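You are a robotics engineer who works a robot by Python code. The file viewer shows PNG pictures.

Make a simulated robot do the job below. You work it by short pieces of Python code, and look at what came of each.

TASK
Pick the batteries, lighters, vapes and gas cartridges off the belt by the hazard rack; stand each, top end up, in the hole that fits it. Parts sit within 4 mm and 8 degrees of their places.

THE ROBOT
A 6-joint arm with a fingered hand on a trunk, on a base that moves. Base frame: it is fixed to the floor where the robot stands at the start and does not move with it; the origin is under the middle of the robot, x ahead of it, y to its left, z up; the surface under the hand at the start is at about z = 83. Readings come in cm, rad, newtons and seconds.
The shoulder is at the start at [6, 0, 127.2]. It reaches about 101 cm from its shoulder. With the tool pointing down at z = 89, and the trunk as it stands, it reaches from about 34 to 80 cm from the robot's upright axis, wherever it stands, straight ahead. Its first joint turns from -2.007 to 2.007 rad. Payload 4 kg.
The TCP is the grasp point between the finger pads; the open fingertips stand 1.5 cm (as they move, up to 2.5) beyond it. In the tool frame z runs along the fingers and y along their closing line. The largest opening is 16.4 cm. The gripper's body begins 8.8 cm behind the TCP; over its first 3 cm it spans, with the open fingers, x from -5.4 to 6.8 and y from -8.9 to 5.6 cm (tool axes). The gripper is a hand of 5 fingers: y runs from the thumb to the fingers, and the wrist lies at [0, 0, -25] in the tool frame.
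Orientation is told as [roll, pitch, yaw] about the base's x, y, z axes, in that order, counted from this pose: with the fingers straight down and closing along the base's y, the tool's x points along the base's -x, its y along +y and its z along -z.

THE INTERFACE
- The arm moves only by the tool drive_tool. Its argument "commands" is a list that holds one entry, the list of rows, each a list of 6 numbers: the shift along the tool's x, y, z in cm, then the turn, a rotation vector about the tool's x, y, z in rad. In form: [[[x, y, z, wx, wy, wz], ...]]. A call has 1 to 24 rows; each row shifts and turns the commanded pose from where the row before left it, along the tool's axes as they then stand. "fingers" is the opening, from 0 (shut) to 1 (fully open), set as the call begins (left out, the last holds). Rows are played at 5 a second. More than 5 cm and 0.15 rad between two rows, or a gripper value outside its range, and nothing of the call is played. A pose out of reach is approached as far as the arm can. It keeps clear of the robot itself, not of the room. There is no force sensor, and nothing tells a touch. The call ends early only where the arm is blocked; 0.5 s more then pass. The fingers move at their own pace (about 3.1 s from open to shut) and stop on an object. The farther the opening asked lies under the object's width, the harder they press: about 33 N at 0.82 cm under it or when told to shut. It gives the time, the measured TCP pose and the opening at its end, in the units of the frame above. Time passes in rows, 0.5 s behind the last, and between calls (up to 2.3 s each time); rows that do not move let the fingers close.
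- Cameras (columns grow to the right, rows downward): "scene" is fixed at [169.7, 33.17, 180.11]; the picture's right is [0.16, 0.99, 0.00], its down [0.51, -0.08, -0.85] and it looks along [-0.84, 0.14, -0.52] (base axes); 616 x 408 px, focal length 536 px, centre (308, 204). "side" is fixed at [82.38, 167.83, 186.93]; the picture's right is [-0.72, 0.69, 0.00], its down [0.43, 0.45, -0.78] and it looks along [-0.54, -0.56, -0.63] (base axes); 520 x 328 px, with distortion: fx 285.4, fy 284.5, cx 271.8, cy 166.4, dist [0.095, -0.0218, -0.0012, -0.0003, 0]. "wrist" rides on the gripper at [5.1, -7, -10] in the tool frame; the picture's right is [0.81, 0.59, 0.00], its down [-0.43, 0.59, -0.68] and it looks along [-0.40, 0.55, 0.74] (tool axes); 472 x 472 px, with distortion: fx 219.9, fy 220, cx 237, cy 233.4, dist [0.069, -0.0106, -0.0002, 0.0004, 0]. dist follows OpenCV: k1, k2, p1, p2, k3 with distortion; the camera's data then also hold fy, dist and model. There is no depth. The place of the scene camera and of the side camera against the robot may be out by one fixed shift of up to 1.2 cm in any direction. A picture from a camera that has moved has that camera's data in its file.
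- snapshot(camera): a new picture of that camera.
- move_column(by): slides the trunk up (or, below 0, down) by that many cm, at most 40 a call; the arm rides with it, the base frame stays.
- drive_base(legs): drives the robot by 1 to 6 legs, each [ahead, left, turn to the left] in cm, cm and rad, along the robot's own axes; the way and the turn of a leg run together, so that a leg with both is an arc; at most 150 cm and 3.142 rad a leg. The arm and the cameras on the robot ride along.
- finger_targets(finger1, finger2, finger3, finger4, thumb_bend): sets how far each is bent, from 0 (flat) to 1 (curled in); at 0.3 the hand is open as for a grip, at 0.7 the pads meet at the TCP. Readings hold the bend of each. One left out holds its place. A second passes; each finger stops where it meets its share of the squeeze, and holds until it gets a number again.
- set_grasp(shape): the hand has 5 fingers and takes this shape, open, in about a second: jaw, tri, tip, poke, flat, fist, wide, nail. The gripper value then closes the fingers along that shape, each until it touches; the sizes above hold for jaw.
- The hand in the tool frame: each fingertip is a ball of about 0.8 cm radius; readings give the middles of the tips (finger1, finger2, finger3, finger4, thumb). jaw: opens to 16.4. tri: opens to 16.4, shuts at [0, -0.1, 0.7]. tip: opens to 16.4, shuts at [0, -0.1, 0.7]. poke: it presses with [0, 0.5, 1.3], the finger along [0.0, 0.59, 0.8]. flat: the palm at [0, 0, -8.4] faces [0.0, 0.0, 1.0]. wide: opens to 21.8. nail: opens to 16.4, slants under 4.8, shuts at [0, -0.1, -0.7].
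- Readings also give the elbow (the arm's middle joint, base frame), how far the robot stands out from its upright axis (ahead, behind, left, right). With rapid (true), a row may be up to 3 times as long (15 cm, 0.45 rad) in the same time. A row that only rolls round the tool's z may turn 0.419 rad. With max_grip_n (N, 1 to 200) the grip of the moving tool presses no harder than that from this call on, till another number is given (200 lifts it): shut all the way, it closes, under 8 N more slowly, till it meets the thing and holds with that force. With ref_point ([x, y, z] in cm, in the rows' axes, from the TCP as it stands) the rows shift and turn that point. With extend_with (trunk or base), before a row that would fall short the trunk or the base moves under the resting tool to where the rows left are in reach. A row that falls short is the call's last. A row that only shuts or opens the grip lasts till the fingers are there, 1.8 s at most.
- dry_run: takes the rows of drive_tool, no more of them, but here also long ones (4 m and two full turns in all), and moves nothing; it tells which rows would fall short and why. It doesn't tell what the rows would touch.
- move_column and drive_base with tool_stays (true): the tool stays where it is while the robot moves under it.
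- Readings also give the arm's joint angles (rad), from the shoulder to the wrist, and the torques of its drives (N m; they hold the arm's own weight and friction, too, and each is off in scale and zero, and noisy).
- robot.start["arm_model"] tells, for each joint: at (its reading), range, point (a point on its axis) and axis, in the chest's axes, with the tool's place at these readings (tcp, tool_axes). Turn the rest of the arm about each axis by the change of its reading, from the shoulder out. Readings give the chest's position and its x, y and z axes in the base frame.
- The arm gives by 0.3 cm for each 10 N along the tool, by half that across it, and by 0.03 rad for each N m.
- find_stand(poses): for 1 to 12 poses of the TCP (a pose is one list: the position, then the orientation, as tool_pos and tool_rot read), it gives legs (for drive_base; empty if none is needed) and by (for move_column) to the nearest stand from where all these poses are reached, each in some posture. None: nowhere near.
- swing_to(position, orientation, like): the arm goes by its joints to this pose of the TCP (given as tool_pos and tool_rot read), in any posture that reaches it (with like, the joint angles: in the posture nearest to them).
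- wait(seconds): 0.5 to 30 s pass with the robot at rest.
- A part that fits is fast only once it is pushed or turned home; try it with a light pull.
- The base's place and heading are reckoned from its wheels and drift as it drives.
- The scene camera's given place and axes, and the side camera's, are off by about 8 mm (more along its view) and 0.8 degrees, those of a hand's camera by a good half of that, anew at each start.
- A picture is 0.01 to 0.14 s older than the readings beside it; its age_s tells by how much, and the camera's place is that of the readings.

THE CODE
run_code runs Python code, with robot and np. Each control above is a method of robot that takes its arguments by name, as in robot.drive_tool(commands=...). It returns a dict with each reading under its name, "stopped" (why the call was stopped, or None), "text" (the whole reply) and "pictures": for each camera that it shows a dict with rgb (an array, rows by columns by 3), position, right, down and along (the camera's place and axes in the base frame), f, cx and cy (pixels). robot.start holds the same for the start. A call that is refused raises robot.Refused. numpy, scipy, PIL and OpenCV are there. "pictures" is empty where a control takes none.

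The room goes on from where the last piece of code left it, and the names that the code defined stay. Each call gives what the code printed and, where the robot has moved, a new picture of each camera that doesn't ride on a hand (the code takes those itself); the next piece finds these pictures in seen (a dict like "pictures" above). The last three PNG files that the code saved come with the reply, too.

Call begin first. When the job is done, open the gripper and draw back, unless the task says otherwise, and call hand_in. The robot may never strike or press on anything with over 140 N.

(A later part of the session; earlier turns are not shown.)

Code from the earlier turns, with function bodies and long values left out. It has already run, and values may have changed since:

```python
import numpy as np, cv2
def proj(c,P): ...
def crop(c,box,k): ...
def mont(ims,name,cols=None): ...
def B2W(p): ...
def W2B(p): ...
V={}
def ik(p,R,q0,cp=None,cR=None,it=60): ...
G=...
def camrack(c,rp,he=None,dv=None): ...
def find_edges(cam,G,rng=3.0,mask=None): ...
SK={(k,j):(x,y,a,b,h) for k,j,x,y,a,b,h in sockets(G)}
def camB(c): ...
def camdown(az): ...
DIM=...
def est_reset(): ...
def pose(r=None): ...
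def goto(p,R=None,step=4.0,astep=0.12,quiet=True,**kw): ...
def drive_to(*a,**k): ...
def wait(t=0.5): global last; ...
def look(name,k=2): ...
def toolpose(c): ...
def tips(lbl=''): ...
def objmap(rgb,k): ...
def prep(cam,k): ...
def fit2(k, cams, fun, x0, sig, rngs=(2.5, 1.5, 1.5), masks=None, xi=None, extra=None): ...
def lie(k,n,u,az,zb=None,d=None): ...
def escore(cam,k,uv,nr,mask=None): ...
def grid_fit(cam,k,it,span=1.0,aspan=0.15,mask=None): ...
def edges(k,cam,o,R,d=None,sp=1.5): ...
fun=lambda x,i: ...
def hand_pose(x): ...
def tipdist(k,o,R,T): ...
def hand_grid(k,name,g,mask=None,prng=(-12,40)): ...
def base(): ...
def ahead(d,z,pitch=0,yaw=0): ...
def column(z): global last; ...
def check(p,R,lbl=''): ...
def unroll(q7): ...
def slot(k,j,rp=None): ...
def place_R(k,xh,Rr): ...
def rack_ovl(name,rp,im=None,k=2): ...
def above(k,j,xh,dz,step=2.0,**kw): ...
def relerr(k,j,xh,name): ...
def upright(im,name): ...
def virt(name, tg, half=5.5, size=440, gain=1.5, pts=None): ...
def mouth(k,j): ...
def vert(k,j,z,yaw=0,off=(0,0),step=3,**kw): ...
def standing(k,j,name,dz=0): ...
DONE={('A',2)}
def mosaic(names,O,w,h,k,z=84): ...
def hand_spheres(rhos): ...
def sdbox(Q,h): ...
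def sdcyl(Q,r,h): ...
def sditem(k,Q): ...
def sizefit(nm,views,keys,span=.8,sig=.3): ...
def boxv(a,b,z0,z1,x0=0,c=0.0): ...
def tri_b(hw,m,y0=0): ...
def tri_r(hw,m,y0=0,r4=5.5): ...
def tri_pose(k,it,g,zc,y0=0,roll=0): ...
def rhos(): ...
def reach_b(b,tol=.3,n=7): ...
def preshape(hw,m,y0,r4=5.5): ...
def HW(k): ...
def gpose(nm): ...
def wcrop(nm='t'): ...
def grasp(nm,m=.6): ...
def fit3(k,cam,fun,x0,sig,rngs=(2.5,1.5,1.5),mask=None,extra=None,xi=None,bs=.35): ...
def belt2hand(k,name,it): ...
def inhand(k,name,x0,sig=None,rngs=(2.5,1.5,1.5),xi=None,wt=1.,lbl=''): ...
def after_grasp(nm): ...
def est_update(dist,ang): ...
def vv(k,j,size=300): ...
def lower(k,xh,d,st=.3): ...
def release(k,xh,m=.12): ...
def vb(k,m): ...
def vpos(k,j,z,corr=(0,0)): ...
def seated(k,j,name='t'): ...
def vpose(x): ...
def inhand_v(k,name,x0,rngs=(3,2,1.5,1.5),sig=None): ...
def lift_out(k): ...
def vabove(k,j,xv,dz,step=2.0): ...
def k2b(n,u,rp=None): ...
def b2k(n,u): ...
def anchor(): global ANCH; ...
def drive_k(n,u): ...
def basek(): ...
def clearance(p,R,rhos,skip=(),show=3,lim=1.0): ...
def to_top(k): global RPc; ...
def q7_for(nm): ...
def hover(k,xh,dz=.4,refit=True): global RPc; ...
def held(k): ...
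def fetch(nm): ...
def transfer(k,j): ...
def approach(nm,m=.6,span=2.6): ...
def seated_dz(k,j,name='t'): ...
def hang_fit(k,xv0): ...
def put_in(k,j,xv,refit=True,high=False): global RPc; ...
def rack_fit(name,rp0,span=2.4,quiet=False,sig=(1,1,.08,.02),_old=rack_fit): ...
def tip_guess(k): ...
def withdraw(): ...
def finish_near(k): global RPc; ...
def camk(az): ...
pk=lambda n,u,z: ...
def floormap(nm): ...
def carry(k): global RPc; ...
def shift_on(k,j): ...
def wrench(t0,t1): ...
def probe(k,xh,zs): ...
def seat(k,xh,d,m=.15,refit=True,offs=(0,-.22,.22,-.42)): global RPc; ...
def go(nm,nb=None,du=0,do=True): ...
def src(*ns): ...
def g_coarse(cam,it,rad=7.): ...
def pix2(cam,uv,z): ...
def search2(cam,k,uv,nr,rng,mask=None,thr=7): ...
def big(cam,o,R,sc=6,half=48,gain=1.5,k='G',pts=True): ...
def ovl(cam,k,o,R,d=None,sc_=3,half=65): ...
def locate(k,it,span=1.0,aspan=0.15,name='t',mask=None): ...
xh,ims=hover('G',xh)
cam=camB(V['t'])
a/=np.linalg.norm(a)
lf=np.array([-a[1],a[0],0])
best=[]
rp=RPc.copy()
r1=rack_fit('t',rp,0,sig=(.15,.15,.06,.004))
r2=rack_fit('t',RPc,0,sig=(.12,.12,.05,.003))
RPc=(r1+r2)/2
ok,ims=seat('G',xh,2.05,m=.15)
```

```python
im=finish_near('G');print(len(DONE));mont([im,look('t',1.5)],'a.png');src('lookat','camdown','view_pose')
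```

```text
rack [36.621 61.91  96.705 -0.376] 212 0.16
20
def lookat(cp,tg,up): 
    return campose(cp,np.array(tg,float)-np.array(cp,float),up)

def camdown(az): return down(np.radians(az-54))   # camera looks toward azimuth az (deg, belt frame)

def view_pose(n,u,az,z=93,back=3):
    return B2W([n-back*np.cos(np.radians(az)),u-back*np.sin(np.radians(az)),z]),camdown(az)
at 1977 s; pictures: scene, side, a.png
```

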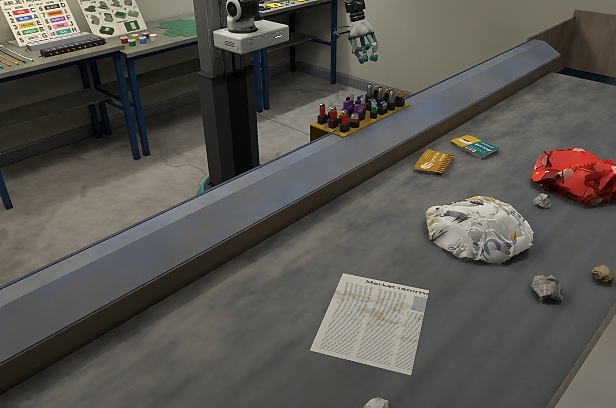

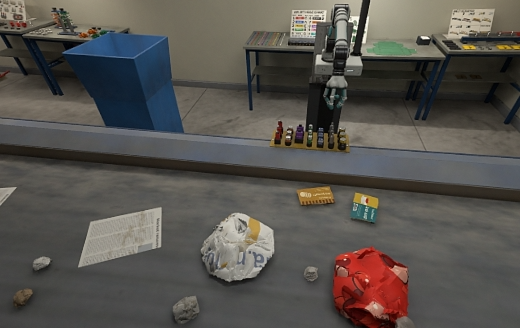

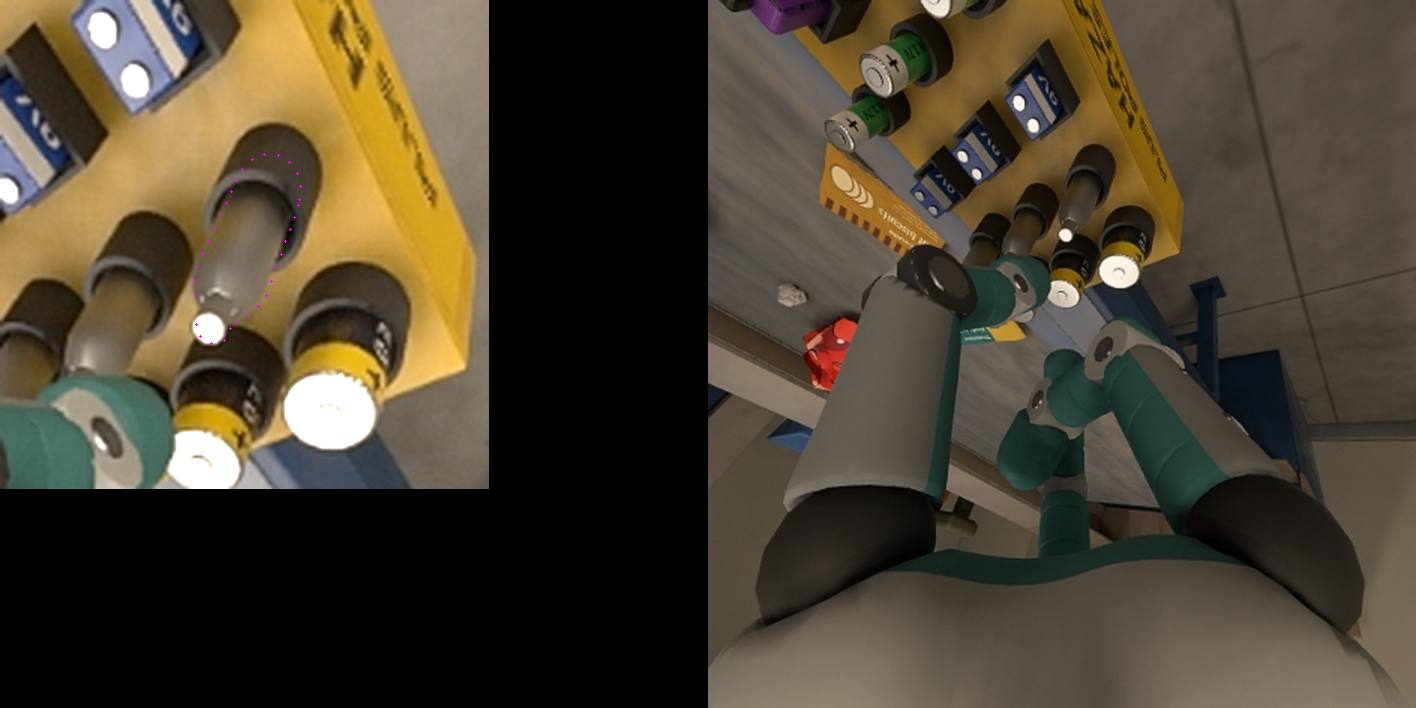

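```python
goto(*ahead(78,120,0.3));drive_k(-36,81.3);goto(*ahead(60,120,0))
last=robot.set_grasp(shape='wide');est_reset();print(last['stopped'],np.round(last['fingertips'],1))
def kpose(n,u,az,z):
    a,b=k2b(n,u);return B2W([a,b,z]),camdown(az+np.degrees(RPc[3]))
for az in(0,180,90,-90):
    p,R=kpose(24,81.3,az,116);q,e,m=ik(p,R,np.array(last['joint angles']));print(az,q.round(2),e,m)
print(np.round(last['joint angles'],2));mont([look('t',1.5)],'a.png')
```

```text
drive t 1980.7 None base B [-26.446  86.341] head 0.286 tool B [ 46.098  57.712 120.18 ]
None [[ 10.8  -3.5  -0.7]
 [  7.    9.5  -1. ]
 [ -6.8   9.2  -1. ]
 [-11.1  -3.6  -1. ]
 [  0.1 -10.9  -0.5]]
0 [-0.01  0.37  0.    1.68 -0.    1.09 -0.62] 2.573660498079669e-05 0.32396029803363
180 [-0.01  0.37  0.    1.68 -0.    1.09 -3.76] 1.6434866354095084e-05 -0.755774459742165
90 [-0.01  0.37  0.    1.68 -0.    1.09 -2.19] 2.9291565646667515e-06 0.3240211178943264
-90 [-0.01  0.37  0.    1.68 -0.    1.09  0.95] 2.4256865536038542e-05 0.3240281320860625
[ 0.01  0.33  0.    1.63  0.    1.18 -1.58]
at 1983 s; pictures: scene, side, a.png
```

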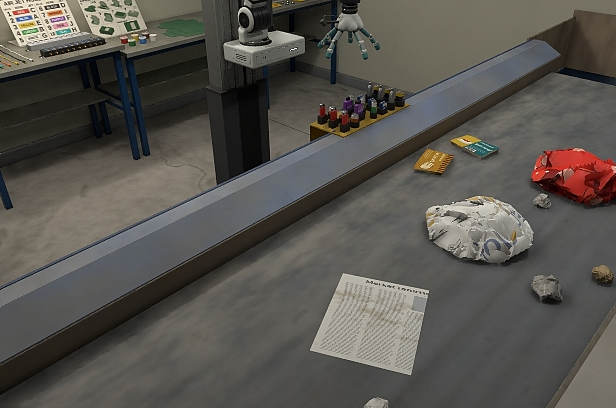

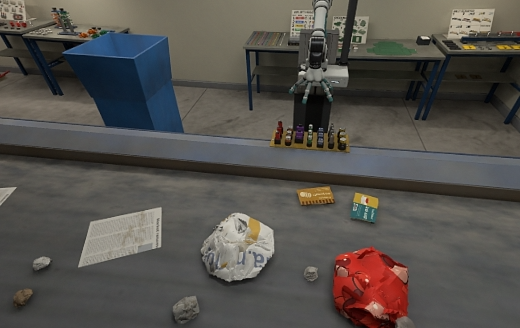

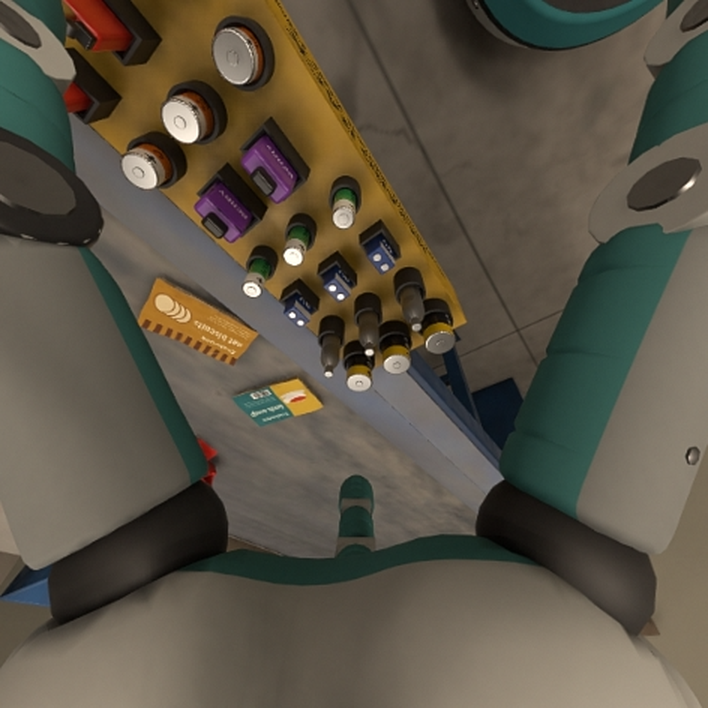

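```python
def top_ovl(name,rp,k=3,box=(96,60,376,300)):
    cam=camrack(V[name],rp);im=np.clip(crop(cam,box,k)*1.35,0,255).astype(np.uint8)
    for (kk,j),(x,y,a,b,h) in SK.items():
        d=DIM[kk];an=np.linspace(0,2*np.pi,17)
        if kk in 'ACD': P=np.c_[d['r']*np.cos(an),d['r']*np.sin(an),d['L']+0*an]
        elif kk=='G': P=np.c_[d['rn']*np.cos(an[::2]),d['rn']*np.sin(an[::2]),d['L']+0*an[::2]]
        else: P=np.concatenate([np.linspace([d['r']*s1,d['a']*s2,d['L']],[d['r']*s3,d['a']*s4,d['L']],5) for s1,s2,s3,s4 in((-1,-1,-1,1),(-1,1,1,1),(1,1,1,-1),(1,-1,-1,-1))])
        for p in proj(cam,P+[x,y,0]): cv2.circle(im,tuple(int(round(v)) for v in (p-box[:2]+.5)*k-.5),1,(0,255,255) if kk not in 'ACDG' else (255,0,255),-1)
    return im
goto(*kpose(24,81.3,0,118),astep=.1);FV=[]
for i,u in enumerate((93,81.3,69.5)):
    goto(*kpose(22.5,u,0,111.5));look('F%d'%i);rp=rack_fit('F%d'%i,RPc,.9);FV.append(rp);save_=top_ovl('F%d'%i,rp,4,(106,90,366,310));mont([save_],'f%d.png'%i)
```

```text
rack [36.693 61.783 96.795 -0.37 ] 258 0.12
rack [36.745 61.755 96.873 -0.372] 300 0.20
rack [36.704 61.88  96.812 -0.375] 237 0.18
at 1989 s; pictures: scene, side, f0.png, f1.png, f2.png
```

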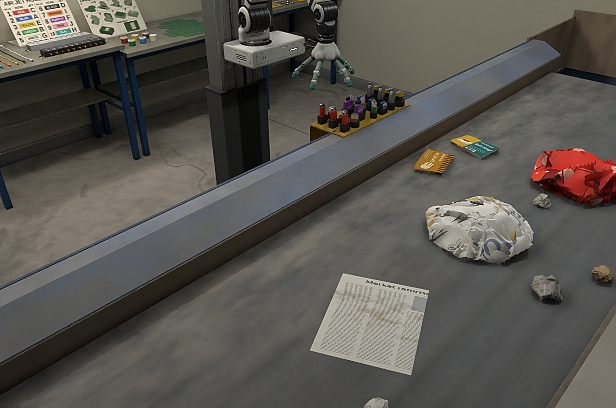

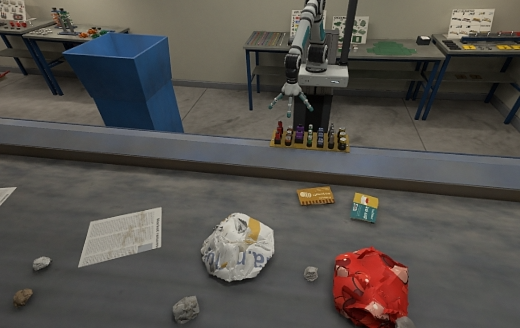

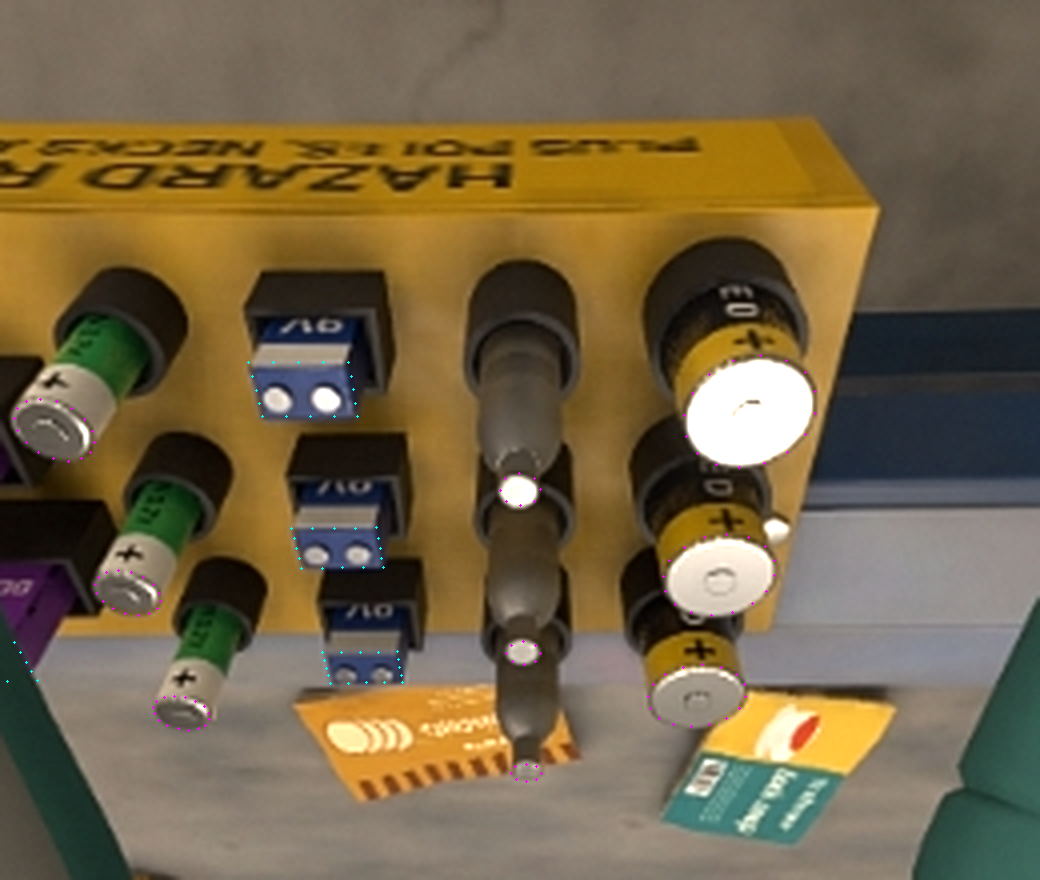

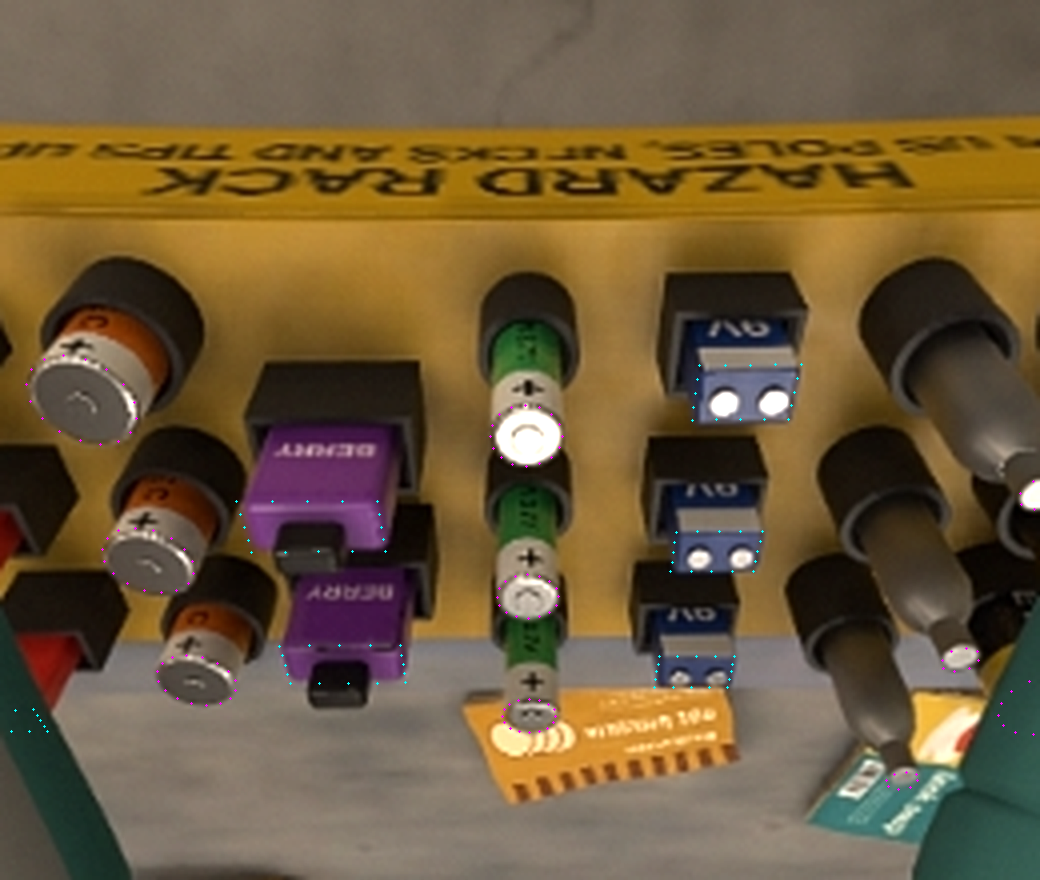

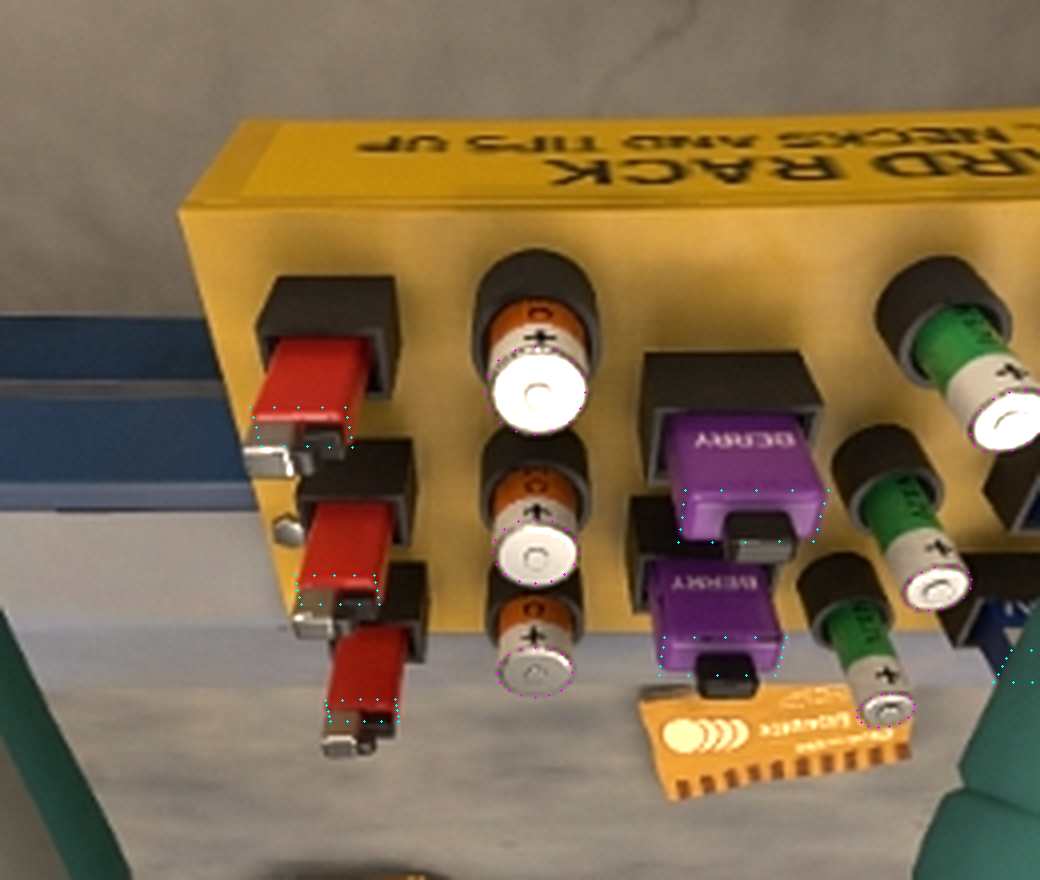

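```python
goto(*kpose(22.5,75,0,120));goto(*ahead(58,120,0),astep=.1);drive_k(-62,81.3)
last=robot.set_grasp(shape='jaw');est_reset();print(last['stopped'],last.get('opening'),np.round(last['fingertips'],1))
for n in('scene','side'):
    a=robot.start['pictures'][n]['rgb'];b=robot.snapshot(camera=n)['pictures'][n]['rgb'];k=1.55 if n=='scene' else 1.85
    mont([crop({'rgb':x},(0,0,x.shape[1],x.shape[0]),k) for x in(a,b)],n+'_cmp.png')
```

```text
drive t 1994.9 None base B [-50.356  95.501] head 0.289 tool B [  3.696  73.377 119.9  ]
None None [[ 8.6 -2.8  0.6]
 [ 5.2  7.4  0.6]
 [-5.2  7.3  0.7]
 [-8.6 -2.8  0.6]
 [-0.  -9.   0.6]]
at 1996 s; pictures: scene, side, scene_cmp.png, side_cmp.png
```

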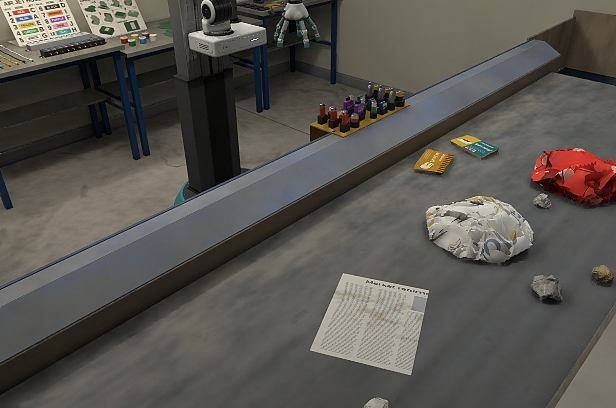

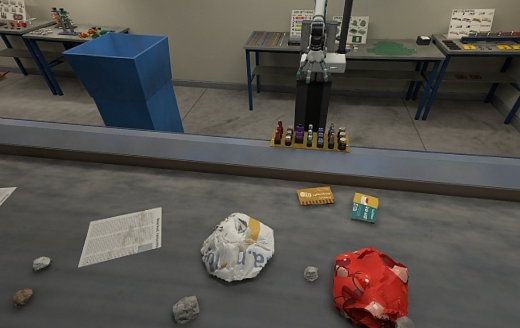

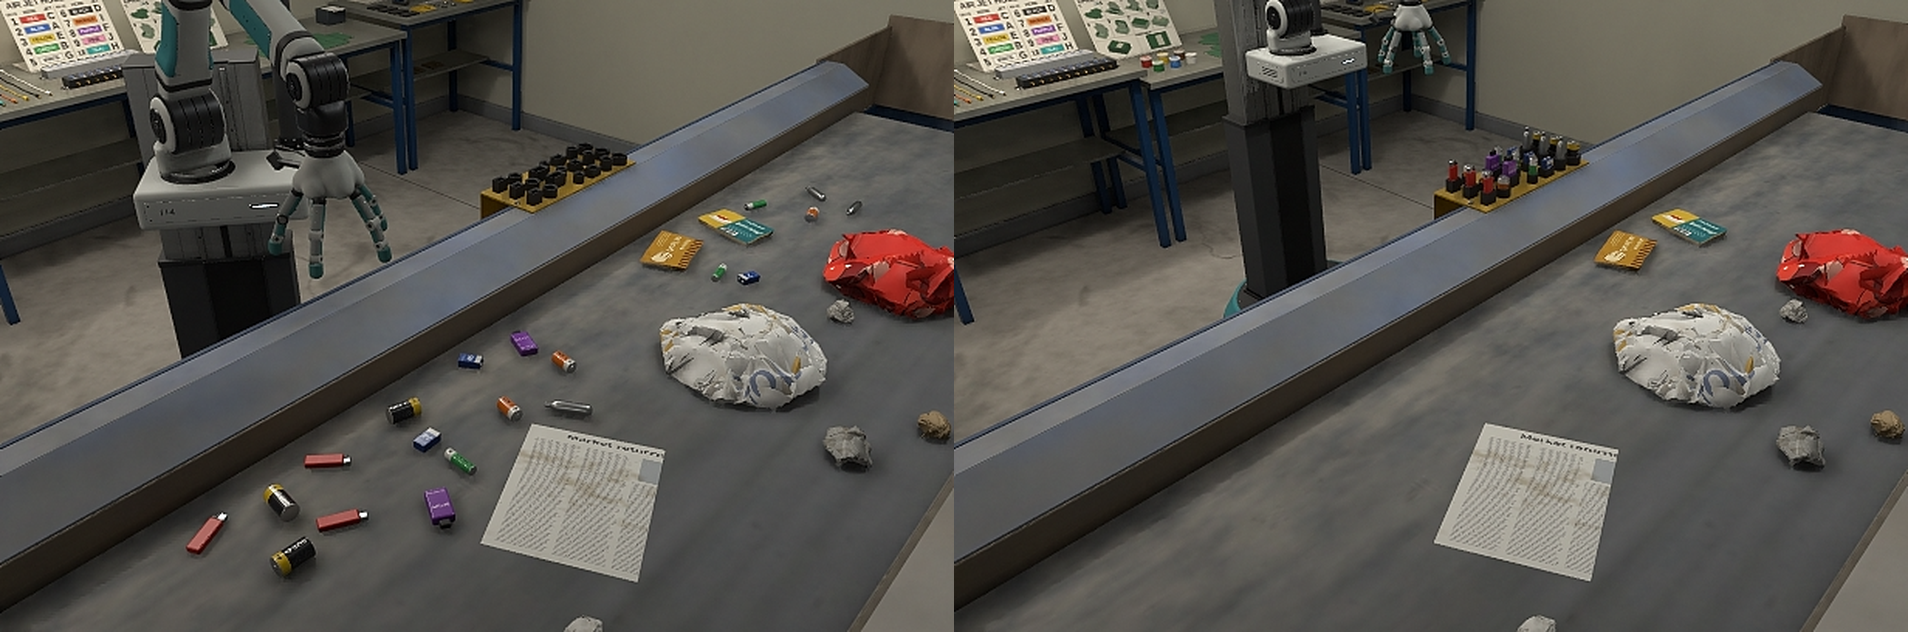

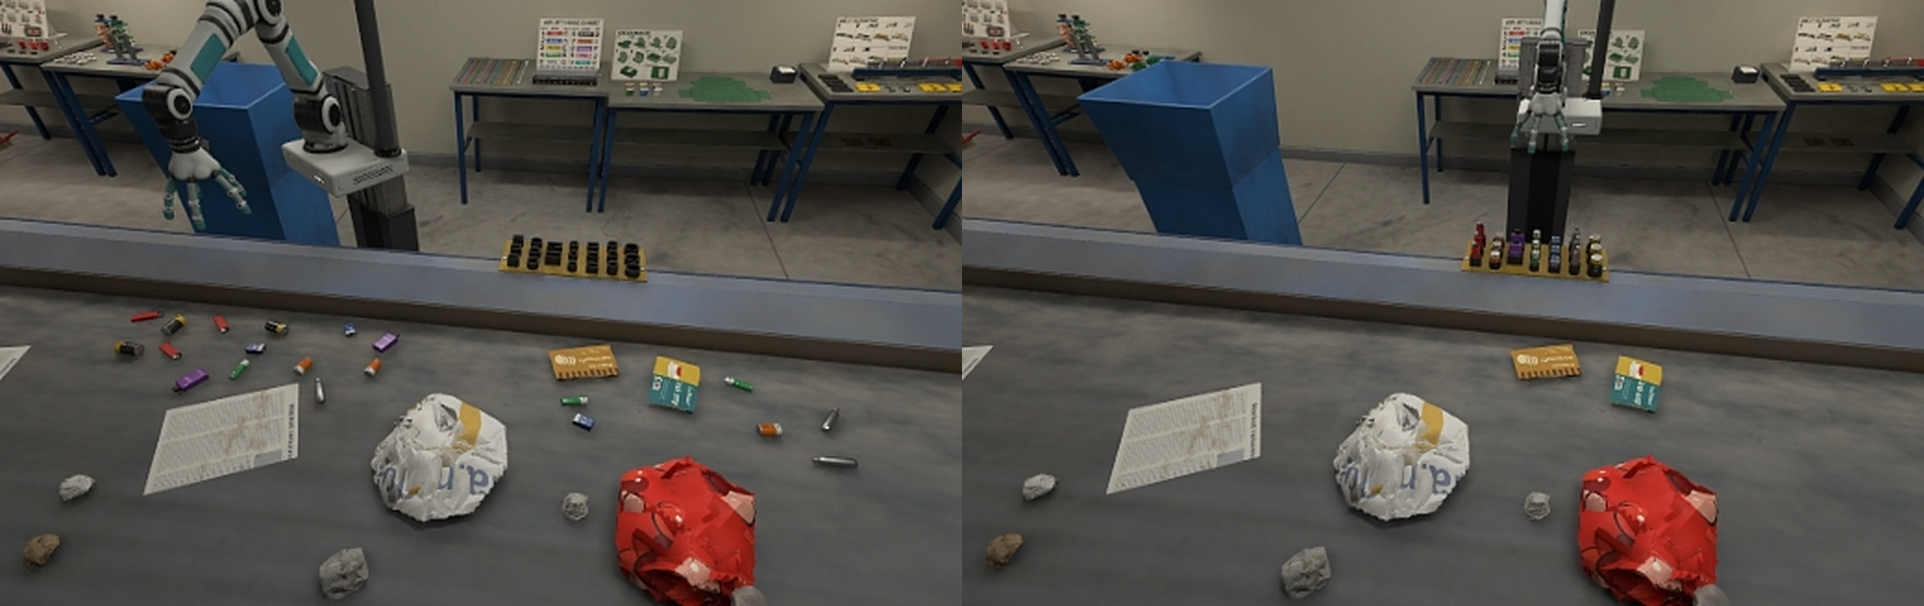

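Request:
hand_in()

```text
Handed in.
```

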